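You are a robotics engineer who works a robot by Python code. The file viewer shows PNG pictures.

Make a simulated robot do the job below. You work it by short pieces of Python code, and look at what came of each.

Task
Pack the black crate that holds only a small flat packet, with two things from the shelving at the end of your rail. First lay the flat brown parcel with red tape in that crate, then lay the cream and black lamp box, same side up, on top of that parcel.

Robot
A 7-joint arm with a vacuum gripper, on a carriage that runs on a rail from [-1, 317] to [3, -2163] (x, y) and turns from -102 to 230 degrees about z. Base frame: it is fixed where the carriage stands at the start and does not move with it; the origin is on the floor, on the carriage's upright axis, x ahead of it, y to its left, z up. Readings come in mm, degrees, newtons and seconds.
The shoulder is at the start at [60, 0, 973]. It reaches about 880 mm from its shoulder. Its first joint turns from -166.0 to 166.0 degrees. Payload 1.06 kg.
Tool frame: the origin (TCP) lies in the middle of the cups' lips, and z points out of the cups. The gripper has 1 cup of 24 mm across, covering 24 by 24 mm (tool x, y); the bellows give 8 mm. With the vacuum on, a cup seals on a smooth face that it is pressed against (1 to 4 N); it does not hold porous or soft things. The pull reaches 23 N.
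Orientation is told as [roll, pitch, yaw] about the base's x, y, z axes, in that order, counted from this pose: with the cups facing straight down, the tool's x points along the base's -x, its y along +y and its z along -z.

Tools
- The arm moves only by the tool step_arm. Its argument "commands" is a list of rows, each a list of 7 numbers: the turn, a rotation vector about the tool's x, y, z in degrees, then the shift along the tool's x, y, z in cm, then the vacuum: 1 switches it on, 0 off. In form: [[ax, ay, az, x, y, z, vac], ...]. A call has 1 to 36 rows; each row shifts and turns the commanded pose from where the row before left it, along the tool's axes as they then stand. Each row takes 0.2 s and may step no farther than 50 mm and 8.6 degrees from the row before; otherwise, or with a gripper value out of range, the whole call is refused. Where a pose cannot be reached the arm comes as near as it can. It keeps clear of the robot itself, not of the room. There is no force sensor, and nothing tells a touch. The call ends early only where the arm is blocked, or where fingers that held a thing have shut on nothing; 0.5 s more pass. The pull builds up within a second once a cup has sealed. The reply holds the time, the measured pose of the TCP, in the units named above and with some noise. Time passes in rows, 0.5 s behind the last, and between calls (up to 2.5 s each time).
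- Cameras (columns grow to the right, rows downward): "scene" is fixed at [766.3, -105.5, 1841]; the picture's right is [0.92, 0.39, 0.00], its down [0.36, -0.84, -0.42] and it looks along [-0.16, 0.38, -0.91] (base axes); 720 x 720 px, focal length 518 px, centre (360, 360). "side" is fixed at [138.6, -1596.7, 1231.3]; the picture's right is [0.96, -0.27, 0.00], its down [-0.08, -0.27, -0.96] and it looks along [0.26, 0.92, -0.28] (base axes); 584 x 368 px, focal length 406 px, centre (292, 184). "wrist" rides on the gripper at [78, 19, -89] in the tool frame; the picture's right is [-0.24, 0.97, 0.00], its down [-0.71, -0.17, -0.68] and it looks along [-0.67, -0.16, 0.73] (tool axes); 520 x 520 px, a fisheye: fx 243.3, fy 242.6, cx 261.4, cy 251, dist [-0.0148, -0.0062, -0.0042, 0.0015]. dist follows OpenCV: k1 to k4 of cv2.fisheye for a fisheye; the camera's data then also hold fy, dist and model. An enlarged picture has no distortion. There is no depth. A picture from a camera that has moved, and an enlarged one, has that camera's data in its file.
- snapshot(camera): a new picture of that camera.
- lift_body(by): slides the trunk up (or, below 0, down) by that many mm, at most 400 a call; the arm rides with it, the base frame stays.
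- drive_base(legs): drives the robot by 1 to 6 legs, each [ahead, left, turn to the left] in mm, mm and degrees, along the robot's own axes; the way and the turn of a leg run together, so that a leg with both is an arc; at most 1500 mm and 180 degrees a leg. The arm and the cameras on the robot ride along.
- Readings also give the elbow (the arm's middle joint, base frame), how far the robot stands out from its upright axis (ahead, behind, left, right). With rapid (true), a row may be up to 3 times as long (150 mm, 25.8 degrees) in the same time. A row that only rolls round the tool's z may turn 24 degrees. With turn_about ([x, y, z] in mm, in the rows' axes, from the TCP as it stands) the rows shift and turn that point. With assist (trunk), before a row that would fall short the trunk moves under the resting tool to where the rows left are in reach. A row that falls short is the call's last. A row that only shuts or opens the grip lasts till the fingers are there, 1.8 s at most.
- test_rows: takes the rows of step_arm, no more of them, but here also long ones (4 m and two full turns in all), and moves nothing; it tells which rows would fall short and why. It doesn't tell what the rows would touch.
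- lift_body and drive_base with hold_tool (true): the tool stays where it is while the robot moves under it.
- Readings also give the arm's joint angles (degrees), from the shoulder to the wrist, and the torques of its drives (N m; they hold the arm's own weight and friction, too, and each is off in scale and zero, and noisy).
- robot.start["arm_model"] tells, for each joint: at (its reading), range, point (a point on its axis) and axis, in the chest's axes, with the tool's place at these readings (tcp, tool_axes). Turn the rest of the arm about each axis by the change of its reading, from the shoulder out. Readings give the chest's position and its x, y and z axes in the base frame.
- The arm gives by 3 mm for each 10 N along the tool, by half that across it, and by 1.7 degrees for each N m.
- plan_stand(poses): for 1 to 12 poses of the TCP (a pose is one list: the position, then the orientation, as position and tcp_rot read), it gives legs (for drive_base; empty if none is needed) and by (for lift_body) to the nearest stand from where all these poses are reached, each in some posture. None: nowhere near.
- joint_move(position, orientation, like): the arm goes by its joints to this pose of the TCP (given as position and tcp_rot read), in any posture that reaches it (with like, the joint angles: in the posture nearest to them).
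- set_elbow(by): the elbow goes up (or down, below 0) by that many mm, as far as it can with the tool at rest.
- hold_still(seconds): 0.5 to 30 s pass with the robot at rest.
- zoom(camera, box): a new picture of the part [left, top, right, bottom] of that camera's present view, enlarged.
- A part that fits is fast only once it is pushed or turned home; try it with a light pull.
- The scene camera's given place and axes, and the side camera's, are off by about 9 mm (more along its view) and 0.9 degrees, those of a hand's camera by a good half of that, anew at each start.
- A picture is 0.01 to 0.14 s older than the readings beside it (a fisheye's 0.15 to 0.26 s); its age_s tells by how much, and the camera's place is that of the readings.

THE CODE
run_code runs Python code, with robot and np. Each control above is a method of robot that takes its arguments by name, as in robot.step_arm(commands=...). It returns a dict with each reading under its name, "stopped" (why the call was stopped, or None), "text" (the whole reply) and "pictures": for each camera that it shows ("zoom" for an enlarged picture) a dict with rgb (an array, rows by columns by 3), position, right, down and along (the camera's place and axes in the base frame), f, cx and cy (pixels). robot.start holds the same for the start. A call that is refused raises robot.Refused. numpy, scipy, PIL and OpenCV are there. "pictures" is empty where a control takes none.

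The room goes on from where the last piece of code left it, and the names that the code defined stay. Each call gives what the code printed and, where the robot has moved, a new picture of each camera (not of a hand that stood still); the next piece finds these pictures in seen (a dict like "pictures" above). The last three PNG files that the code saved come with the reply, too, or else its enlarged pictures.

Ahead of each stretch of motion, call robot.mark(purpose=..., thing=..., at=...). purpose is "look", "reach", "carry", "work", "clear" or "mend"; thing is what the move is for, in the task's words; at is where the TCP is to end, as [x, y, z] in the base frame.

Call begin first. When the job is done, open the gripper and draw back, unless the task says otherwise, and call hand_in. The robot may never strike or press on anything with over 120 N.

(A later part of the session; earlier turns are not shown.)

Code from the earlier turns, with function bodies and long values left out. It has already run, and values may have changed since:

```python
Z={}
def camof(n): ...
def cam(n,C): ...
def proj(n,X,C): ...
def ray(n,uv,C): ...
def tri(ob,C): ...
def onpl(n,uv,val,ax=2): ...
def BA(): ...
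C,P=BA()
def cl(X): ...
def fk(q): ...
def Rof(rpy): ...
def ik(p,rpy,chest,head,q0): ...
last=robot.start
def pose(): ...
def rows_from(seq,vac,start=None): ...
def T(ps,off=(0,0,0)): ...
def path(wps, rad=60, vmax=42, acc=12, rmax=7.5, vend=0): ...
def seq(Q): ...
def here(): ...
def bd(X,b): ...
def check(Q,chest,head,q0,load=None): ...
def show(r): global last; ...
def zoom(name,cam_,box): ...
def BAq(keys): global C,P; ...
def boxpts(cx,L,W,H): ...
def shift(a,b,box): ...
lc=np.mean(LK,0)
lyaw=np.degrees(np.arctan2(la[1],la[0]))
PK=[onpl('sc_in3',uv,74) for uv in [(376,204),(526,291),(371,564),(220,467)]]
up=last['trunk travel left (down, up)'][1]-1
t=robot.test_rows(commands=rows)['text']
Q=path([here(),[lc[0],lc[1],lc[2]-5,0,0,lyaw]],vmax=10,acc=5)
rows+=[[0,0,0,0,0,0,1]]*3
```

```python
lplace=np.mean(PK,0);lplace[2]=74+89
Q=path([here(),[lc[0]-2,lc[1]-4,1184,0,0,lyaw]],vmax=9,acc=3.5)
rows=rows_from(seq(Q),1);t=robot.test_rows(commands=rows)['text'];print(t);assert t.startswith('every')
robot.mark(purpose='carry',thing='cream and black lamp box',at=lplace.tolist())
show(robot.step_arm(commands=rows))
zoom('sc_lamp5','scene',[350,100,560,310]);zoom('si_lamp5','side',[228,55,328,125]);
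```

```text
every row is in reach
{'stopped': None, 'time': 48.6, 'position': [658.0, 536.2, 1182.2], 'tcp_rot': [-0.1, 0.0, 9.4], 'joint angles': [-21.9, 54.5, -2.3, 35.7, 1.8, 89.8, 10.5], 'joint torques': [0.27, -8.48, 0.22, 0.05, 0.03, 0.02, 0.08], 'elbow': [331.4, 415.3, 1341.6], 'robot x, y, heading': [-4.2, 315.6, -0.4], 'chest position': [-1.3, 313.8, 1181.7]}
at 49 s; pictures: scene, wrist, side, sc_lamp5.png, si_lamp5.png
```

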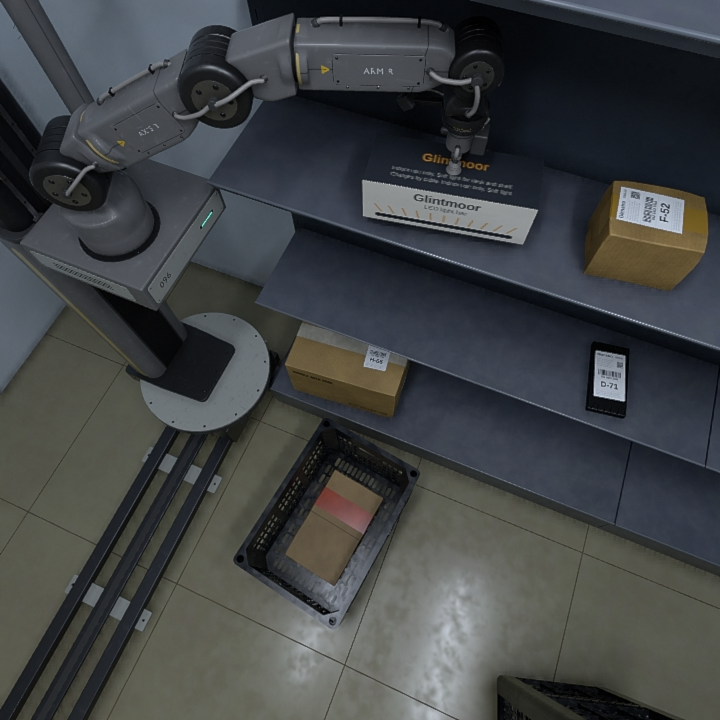

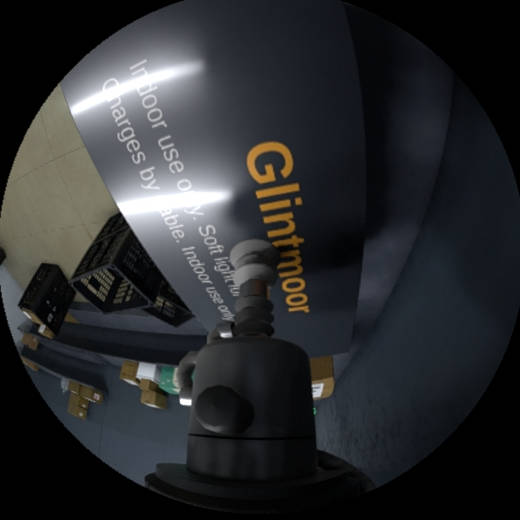

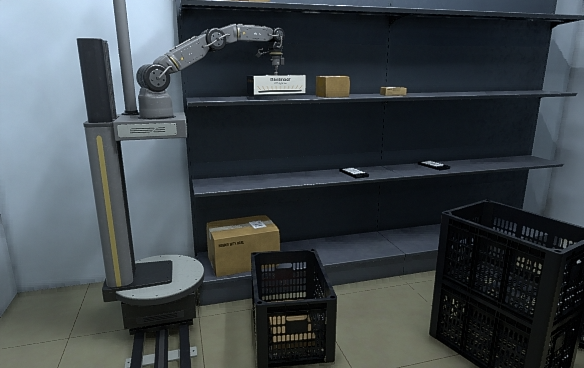

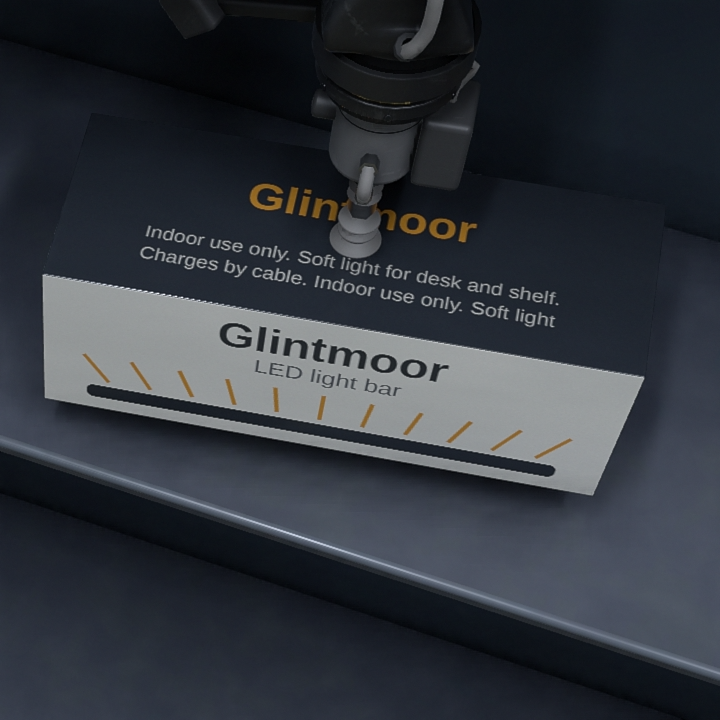

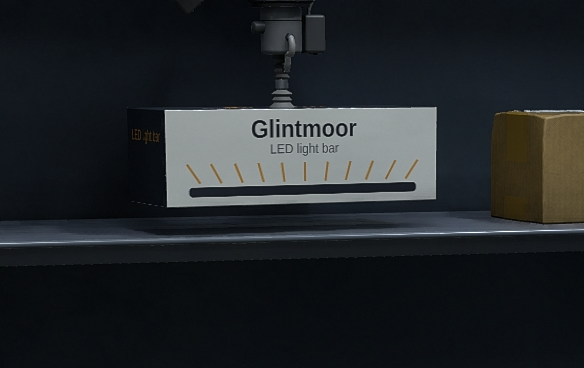

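```python
loadL=boxpts(0,288,111,92)
robot.mark(purpose='carry',thing='cream and black lamp box',at=lplace.tolist())
show(robot.drive_base(legs=[[0,-255,0]]))
for dz in (0,100,200,300,400):
    check(np.array([here()])-[0,0,dz,0,0,0],np.array(last['chest position'])-[0,0,dz],0,last['joint angles'],loadL)
```

```text
{'stopped': None, 'time': 50.7, 'position': [657.3, 284.6, 1182.3], 'tcp_rot': [-0.1, 0.0, 9.9], 'joint angles': [-21.9, 54.6, -2.3, 35.5, 1.8, 89.9, 10.5], 'joint torques': [0.12, -8.68, 0.39, -0.07, 0.18, -0.02, 0.03], 'elbow': [331.8, 166.3, 1342.6], 'robot x, y, heading': [1.4, 60.4, -0.2], 'chest position': [0.6, 58.0, 1181.5]}
rows 1 ik err 0.0 min j4 36.0 last q [-20.9  54.2  -0.2  36.1   0.   89.7  10.9]
{'sh1': (490, 'load', [657.0, 285.0, 1182.0]), 'sh2': (84, 'load', [657.0, 285.0, 1182.0]), 'sh3': (132, 'wrist', [657.0, 285.0, 1182.0]), 'back': (361, 'load', [657.0, 285.0, 1182.0]), 'H66': (727, 'load', [657.0, 285.0, 1182.0]), 'rim': (778, 'load', [657.0, 285.0, 1182.0])}
rows 1 ik err 0.0 min j4 36.0 last q [-20.9  54.2  -0.2  36.1   0.   89.7  10.9]
{'sh1': (391, 'load', [657.0, 285.0, 1082.0]), 'sh2': (82, 'load', [657.0, 285.0, 1082.0]), 'sh3': (201, 'wrist', [657.0, 285.0, 1082.0]), 'back': (361, 'load', [657.0, 285.0, 1082.0]), 'H66': (627, 'load', [657.0, 285.0, 1082.0]), 'rim': (678, 'load', [657.0, 285.0, 1082.0])}
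rows 1 ik err 0.0 min j4 36.0 last q [-20.9  54.2  -0.2  36.1   0.   89.7  10.9]
{'sh1': (294, 'load', [657.0, 285.0, 982.0]), 'sh2': (92, 'load', [657.0, 285.0, 982.0]), 'sh3': (286, 'wrist', [657.0, 285.0, 982.0]), 'back': (361, 'load', [657.0, 285.0, 982.0]), 'H66': (527, 'load', [657.0, 285.0, 982.0]), 'rim': (578, 'load', [657.0, 285.0, 982.0])}
rows 1 ik err 0.0 min j4 36.0 last q [-20.9  54.2  -0.2  36.1   0.   89.7  10.9]
{'sh1': (200, 'load', [657.0, 285.0, 882.0]), 'sh2': (102, 'wrist', [657.0, 285.0, 882.0]), 'sh3': (377, 'wrist', [657.0, 285.0, 882.0]), 'back': (361, 'load', [657.0, 285.0, 882.0]), 'H66': (428, 'load', [657.0, 285.0, 882.0]), 'rim': (478, 'load', [657.0, 285.0, 882.0])}
rows 1 ik err 0.0 min j4 36.0 last q [-20.9  54.2  -0.2  36.1   0.   89.7  10.9]
{'sh1': (116, 'load', [657.0, 285.0, 782.0]), 'sh2': (108, 'wrist', [657.0, 285.0, 782.0]), 'sh3': (471, 'wrist', [657.0, 285.0, 782.0]), 'back': (361, 'load', [657.0, 285.0, 782.0]), 'H66': (329, 'load', [657.0, 285.0, 782.0]), 'rim': (378, 'load', [657.0, 285.0, 782.0])}
at 51 s; pictures: scene, wrist, side
```

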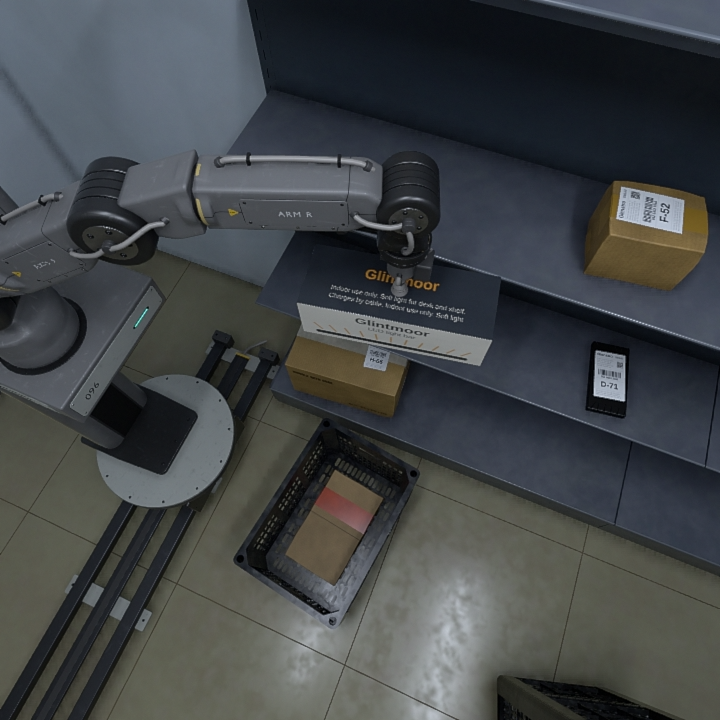

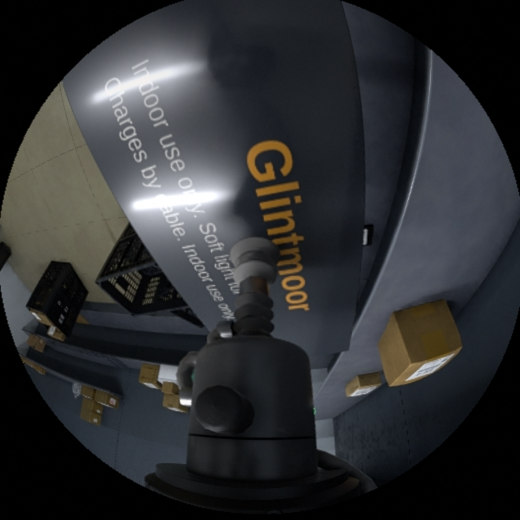

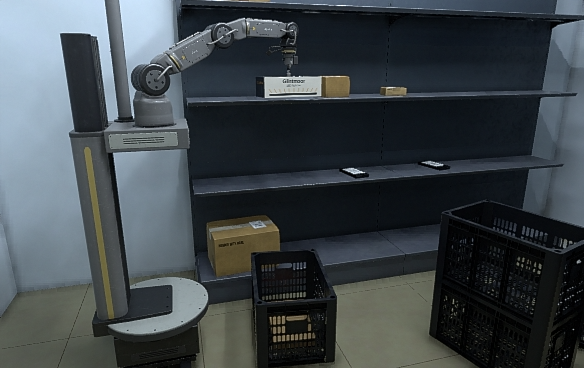

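```python
robot.mark(purpose='carry',thing='cream and black lamp box',at=lplace.tolist())
show(robot.lift_body(by=-400));assert not last['stopped']
show(robot.lift_body(by=-100));assert not last['stopped']
Q=path([here(),[lplace[0]+4,lplace[1]+15,560,0,0,68],[lplace[0],lplace[1],450,0,0,82]],rad=[80],vmax=30,acc=6,rmax=5.5)
check(Q,last['chest position'],last['robot x, y, heading'][2],last['joint angles'],loadL)
rows=rows_from(seq(Q),1);t=robot.test_rows(commands=rows)['text'];print(t);assert t.startswith('every')
show(robot.step_arm(commands=rows))
zoom('sc_over2','scene',[215,405,445,635]);zoom('si_over2','side',[230,205,360,305])
```

```text
{'stopped': None, 'time': 56.1, 'position': [657.7, 286.2, 782.6], 'tcp_rot': [-0.1, -0.1, 9.9], 'joint angles': [-22.1, 54.7, -2.9, 35.0, 2.3, 90.2, 10.3], 'joint torques': [0.16, -8.18, 0.15, -0.05, 0.01, -0.01, 0.07], 'elbow': [331.1, 163.2, 943.9], 'robot x, y, heading': [2.1, 58.6, -0.4], 'chest position': [0.8, 58.3, 781.3]}
{'stopped': None, 'time': 57.8, 'position': [657.6, 285.9, 682.7], 'tcp_rot': [-0.1, 0.0, 9.9], 'joint angles': [-21.9, 54.7, -2.5, 35.4, 1.9, 90.0, 10.4], 'joint torques': [-0.21, -8.4, -0.15, 0.05, 0.09, -0.05, 0.04], 'elbow': [332.1, 163.6, 842.7], 'robot x, y, heading': [2.1, 58.6, -0.4], 'chest position': [1.4, 57.2, 681.2]}
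rows 19 ik err 0.0 min j4 37.0 last q [  2.3  46.6   0.   91.5  -0.   41.9 -84.6]
{'sh1': (80, 'load', [657.0, 284.0, 682.0]), 'sh2': (160, 'wrist', [657.0, 284.0, 682.0]), 'sh3': (568, 'wrist', [657.0, 284.0, 682.0]), 'back': (361, 'load', [657.0, 284.0, 682.0]), 'H66': (185, 'load', [611.0, 119.0, 597.0]), 'rim': (93, 'load', [587.0, 32.0, 450.0])}
every row is in reach
{'stopped': None, 'time': 62.5, 'position': [585.3, 34.1, 448.9], 'tcp_rot': [0.2, 0.0, 81.8], 'joint angles': [9.0, 47.3, 9.0, 91.3, -9.6, 42.3, -77.6], 'joint torques': [0.12, -7.9, 0.18, -0.27, -0.06, 0.06, 0.09], 'elbow': [326.1, 22.4, 878.5], 'robot x, y, heading': [2.1, 58.6, -0.4], 'chest position': [1.4, 57.2, 681.1]}
at 63 s; pictures: scene, wrist, side, sc_over2.png, si_over2.png
```

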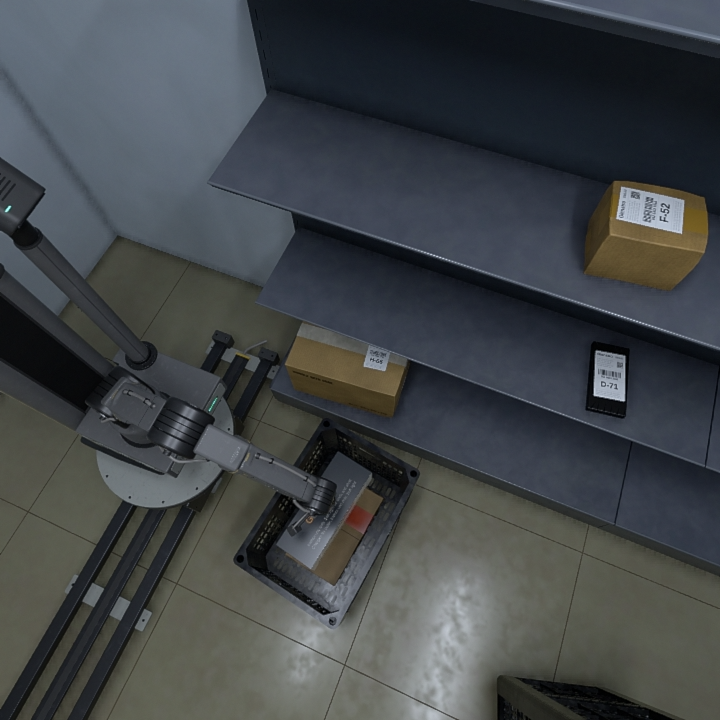

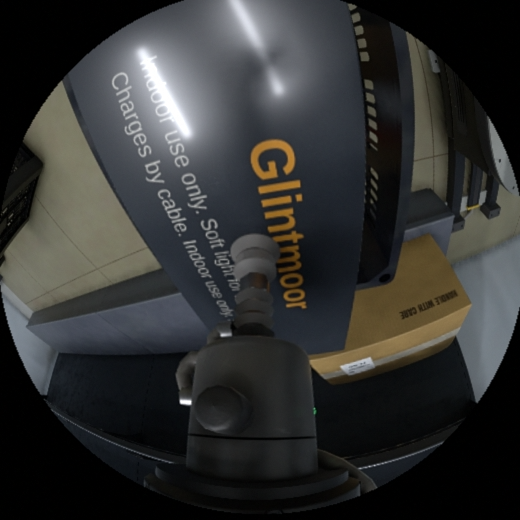

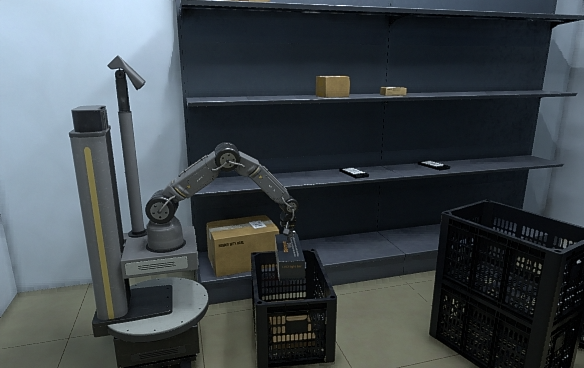

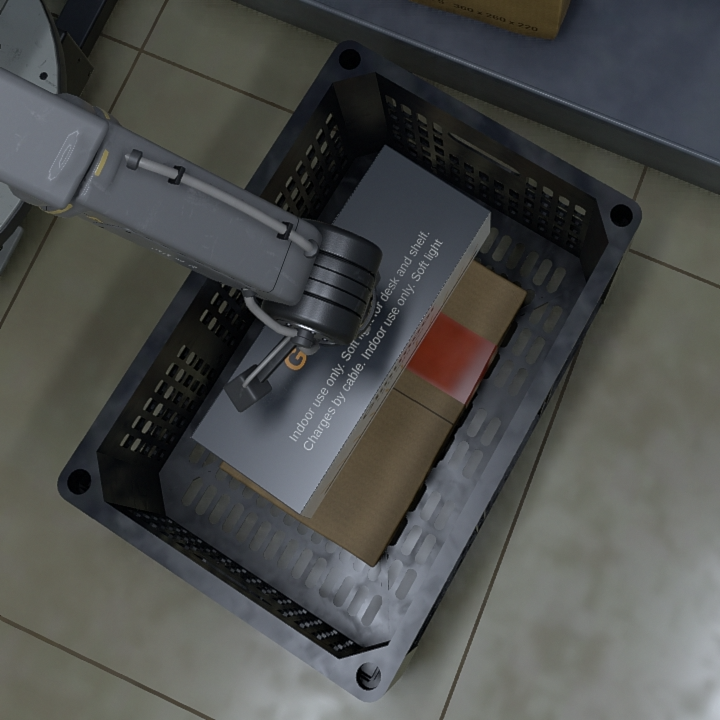

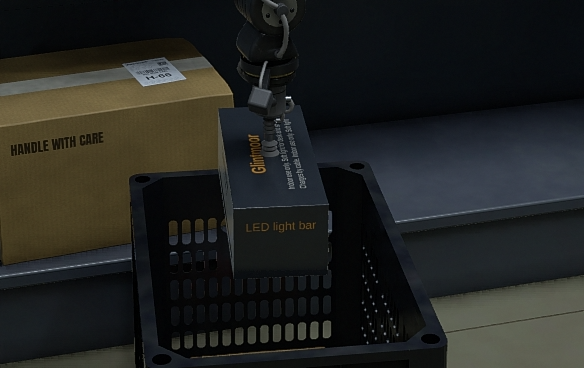

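```python
K=[tri({'sc_over2':a,'si_over2':b},C) for a,b in [((386,144),(218,108)),((491,214),(301,104)),((301,514),(328,204)),((191,436),(232,208))]]
for X in K: print(cl(X))
kc=np.mean(K,0);ka=K[0]+K[1]-K[2]-K[3];kyaw=np.degrees(np.arctan2(ka[1],ka[0]))
pka=PK[0]+PK[1]-PK[2]-PK[3];pyaw=np.degrees(np.arctan2(pka[1],pka[0]))
print(cl(kc),kyaw,pyaw)
h=here();tgt=np.array(h[:3])+lplace-kc;tgt[2]=161;yw=h[5]+pyaw-kyaw;print(tgt,yw)
assert np.linalg.norm((tgt-lplace)[:2])<10 and abs(yw-82)<8
Q1=path([h,[tgt[0],tgt[1],320,0,0,yw],[*tgt,0,0,yw]],rad=[40],vmax=32,acc=5)
check(Q1,last['chest position'],last['robot x, y, heading'][2],last['joint angles'],loadL)
rows=rows_from(seq(Q1),1);t=robot.test_rows(commands=rows)['text'];print(t);assert t.startswith('every')
robot.mark(purpose='carry',thing='cream and black lamp box',at=tgt.tolist())
zoom('w_h0','wrist',[170,180,350,440])
show(robot.step_arm(commands=rows))
zoom('sc_in4','scene',[215,405,445,635]);zoom('w_h1','wrist',[170,180,350,440]);zoom('si_in4','side',[245,280,335,350])
print(shift('w_h0','w_h1',(210,85,295,125)),shift('w_h0','w_h1',(295,150,345,220)))
```

```text
[-51.  145.8 449.7]
[ 58.5 139.2 451.6]
[  47.3 -143.6  449. ]
[ -61.8 -139.8  449.7]
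[ -1.7   0.4 450. ] 79.72610787319101 82.18906248807085
[586.6  33.2 161. ] 84.26295461487982
rows 16 ik err 0.0 min j4 63.0 last q [  2.2  89.    0.   63.4  -0.   27.6 -86.8]
{'sh1': (287, 'load', [585.0, 34.0, 447.0]), 'sh2': (347, 'elbow', [585.0, 34.0, 440.0]), 'sh3': (646, 'elbow', [585.0, 34.0, 447.0]), 'back': (540, 'load', [585.0, 34.0, 447.0]), 'H66': (200, 'load', [585.0, 34.0, 447.0]), 'rim': (79, 'load', [587.0, 33.0, 305.0])}
every row is in reach
{'stopped': None, 'time': 66.0, 'position': [588.1, 32.3, 164.4], 'tcp_rot': [-0.2, 0.1, 84.3], 'joint angles': [6.8, 89.3, 6.8, 62.8, -14.4, 28.5, -78.5], 'joint torques': [0.11, -6.96, 0.28, 0.32, -0.04, -0.57, 0.05], 'elbow': [390.1, 19.1, 649.7], 'robot x, y, heading': [2.1, 58.6, -0.4], 'chest position': [1.0, 57.2, 681.4]}
(np.int64(0), np.int64(0), 0.99) (np.int64(0), np.int64(0), 0.96)
at 66 s; pictures: scene, wrist, side, sc_in4.png, w_h1.png, si_in4.png
```

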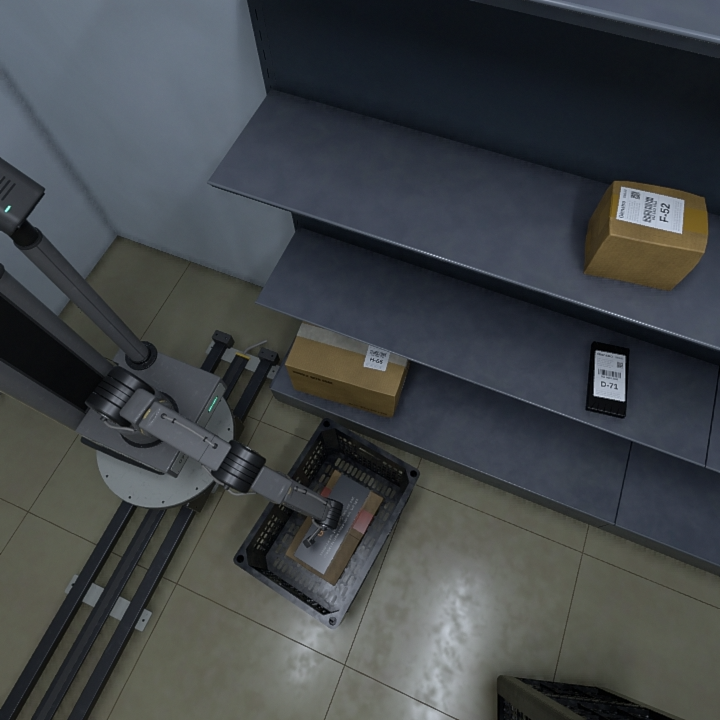

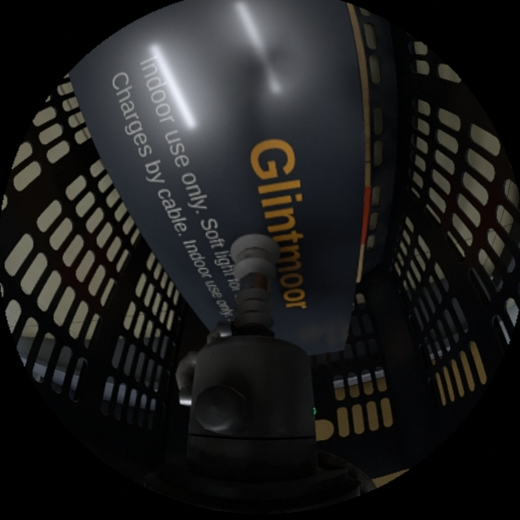

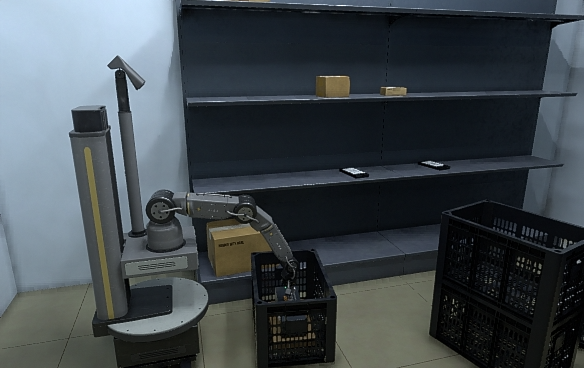

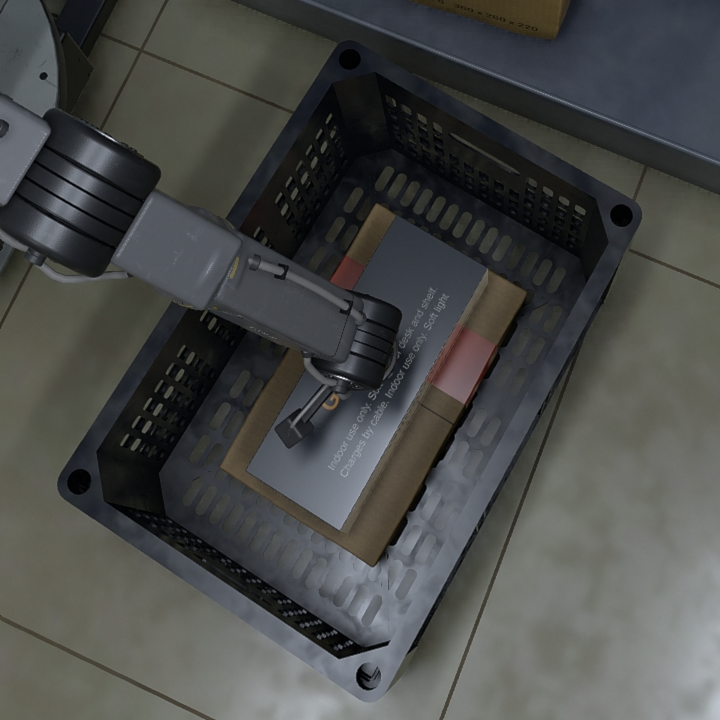

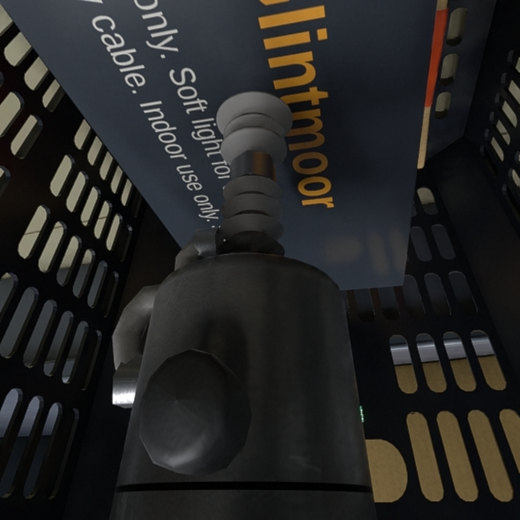

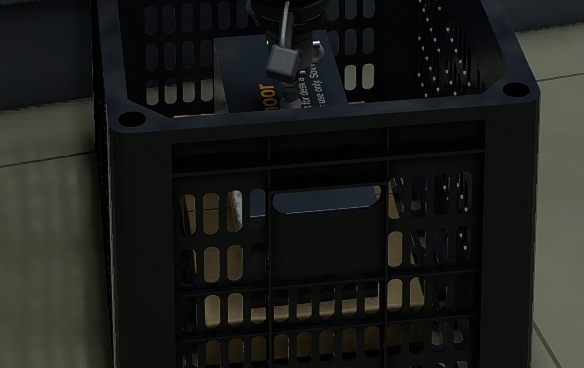

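```python
h=here()
Q=path([h,[h[0],h[1],360,0,0,h[5]],[540,70,560,0,0,h[5]]],rad=[80],vmax=42,acc=10)
rows=[[0,0,0,0,0,0,0]]*3+rows_from(seq(Q),0);t=robot.test_rows(commands=rows)['text'];print(t);assert t.startswith('every')
robot.mark(purpose='clear',thing='cream and black lamp box',at=[540,70,560])
show(robot.step_arm(commands=rows))
zoom('sc_end','scene',[215,405,445,635]);zoom('si_end','side',[245,280,335,350])
```

```text
every row is in reach
{'stopped': None, 'time': 70.3, 'position': [540.4, 69.7, 557.3], 'tcp_rot': [-0.2, 0.1, 84.3], 'joint angles': [8.3, 29.4, 12.5, 101.7, -8.1, 49.6, -76.6], 'joint torques': [0.66, -15.54, 1.59, -4.27, 0.04, 0.12, 0.04], 'elbow': [252.7, 37.6, 953.1], 'robot x, y, heading': [2.1, 58.6, -0.4], 'chest position': [1.1, 56.7, 681.4]}
at 70 s; pictures: scene, wrist, side, sc_end.png, si_end.png
```

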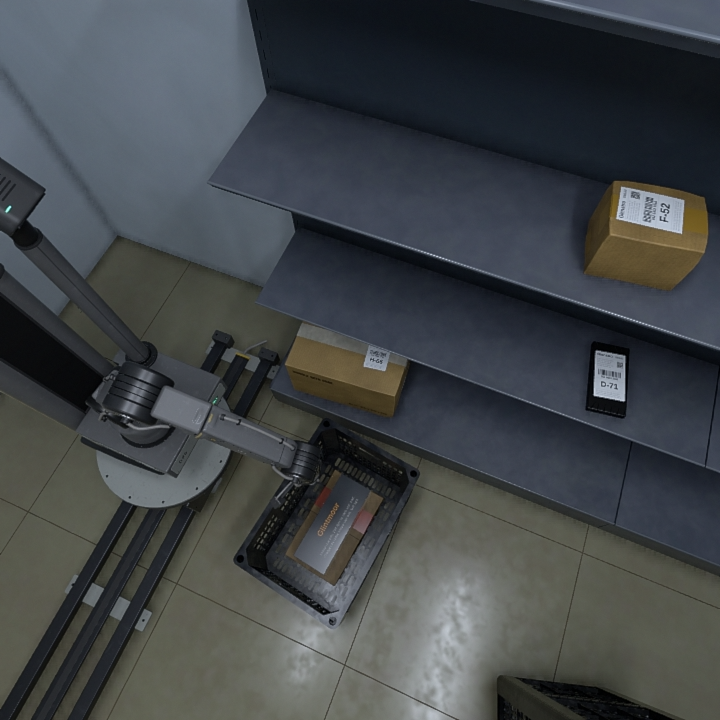

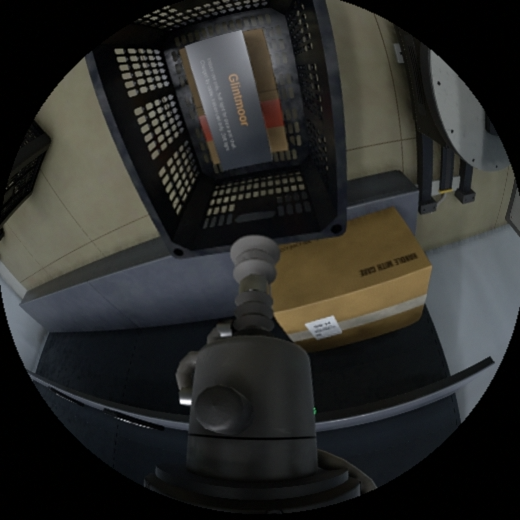

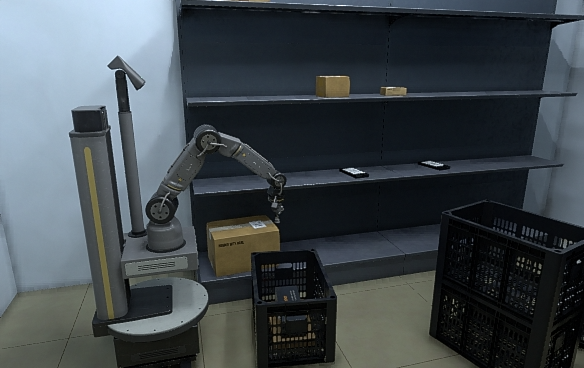

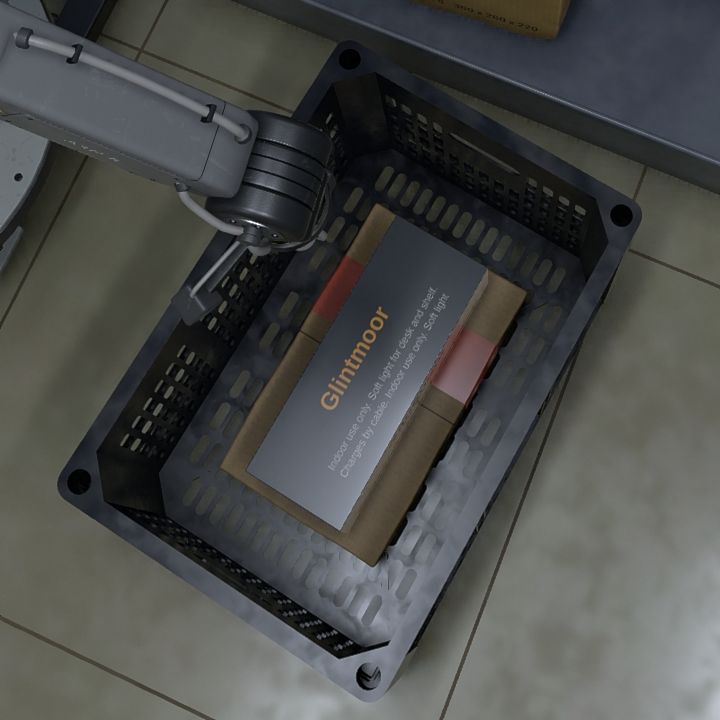

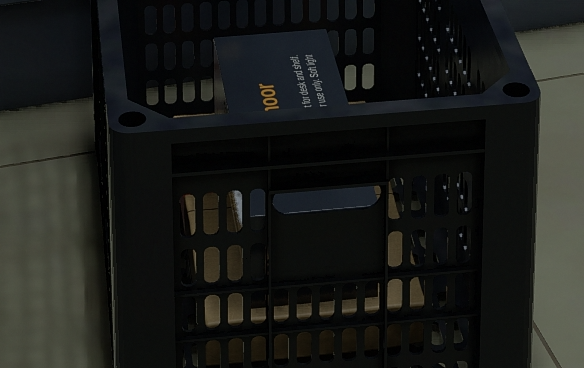

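Request:
hand_in()

```text
Handed in.
```

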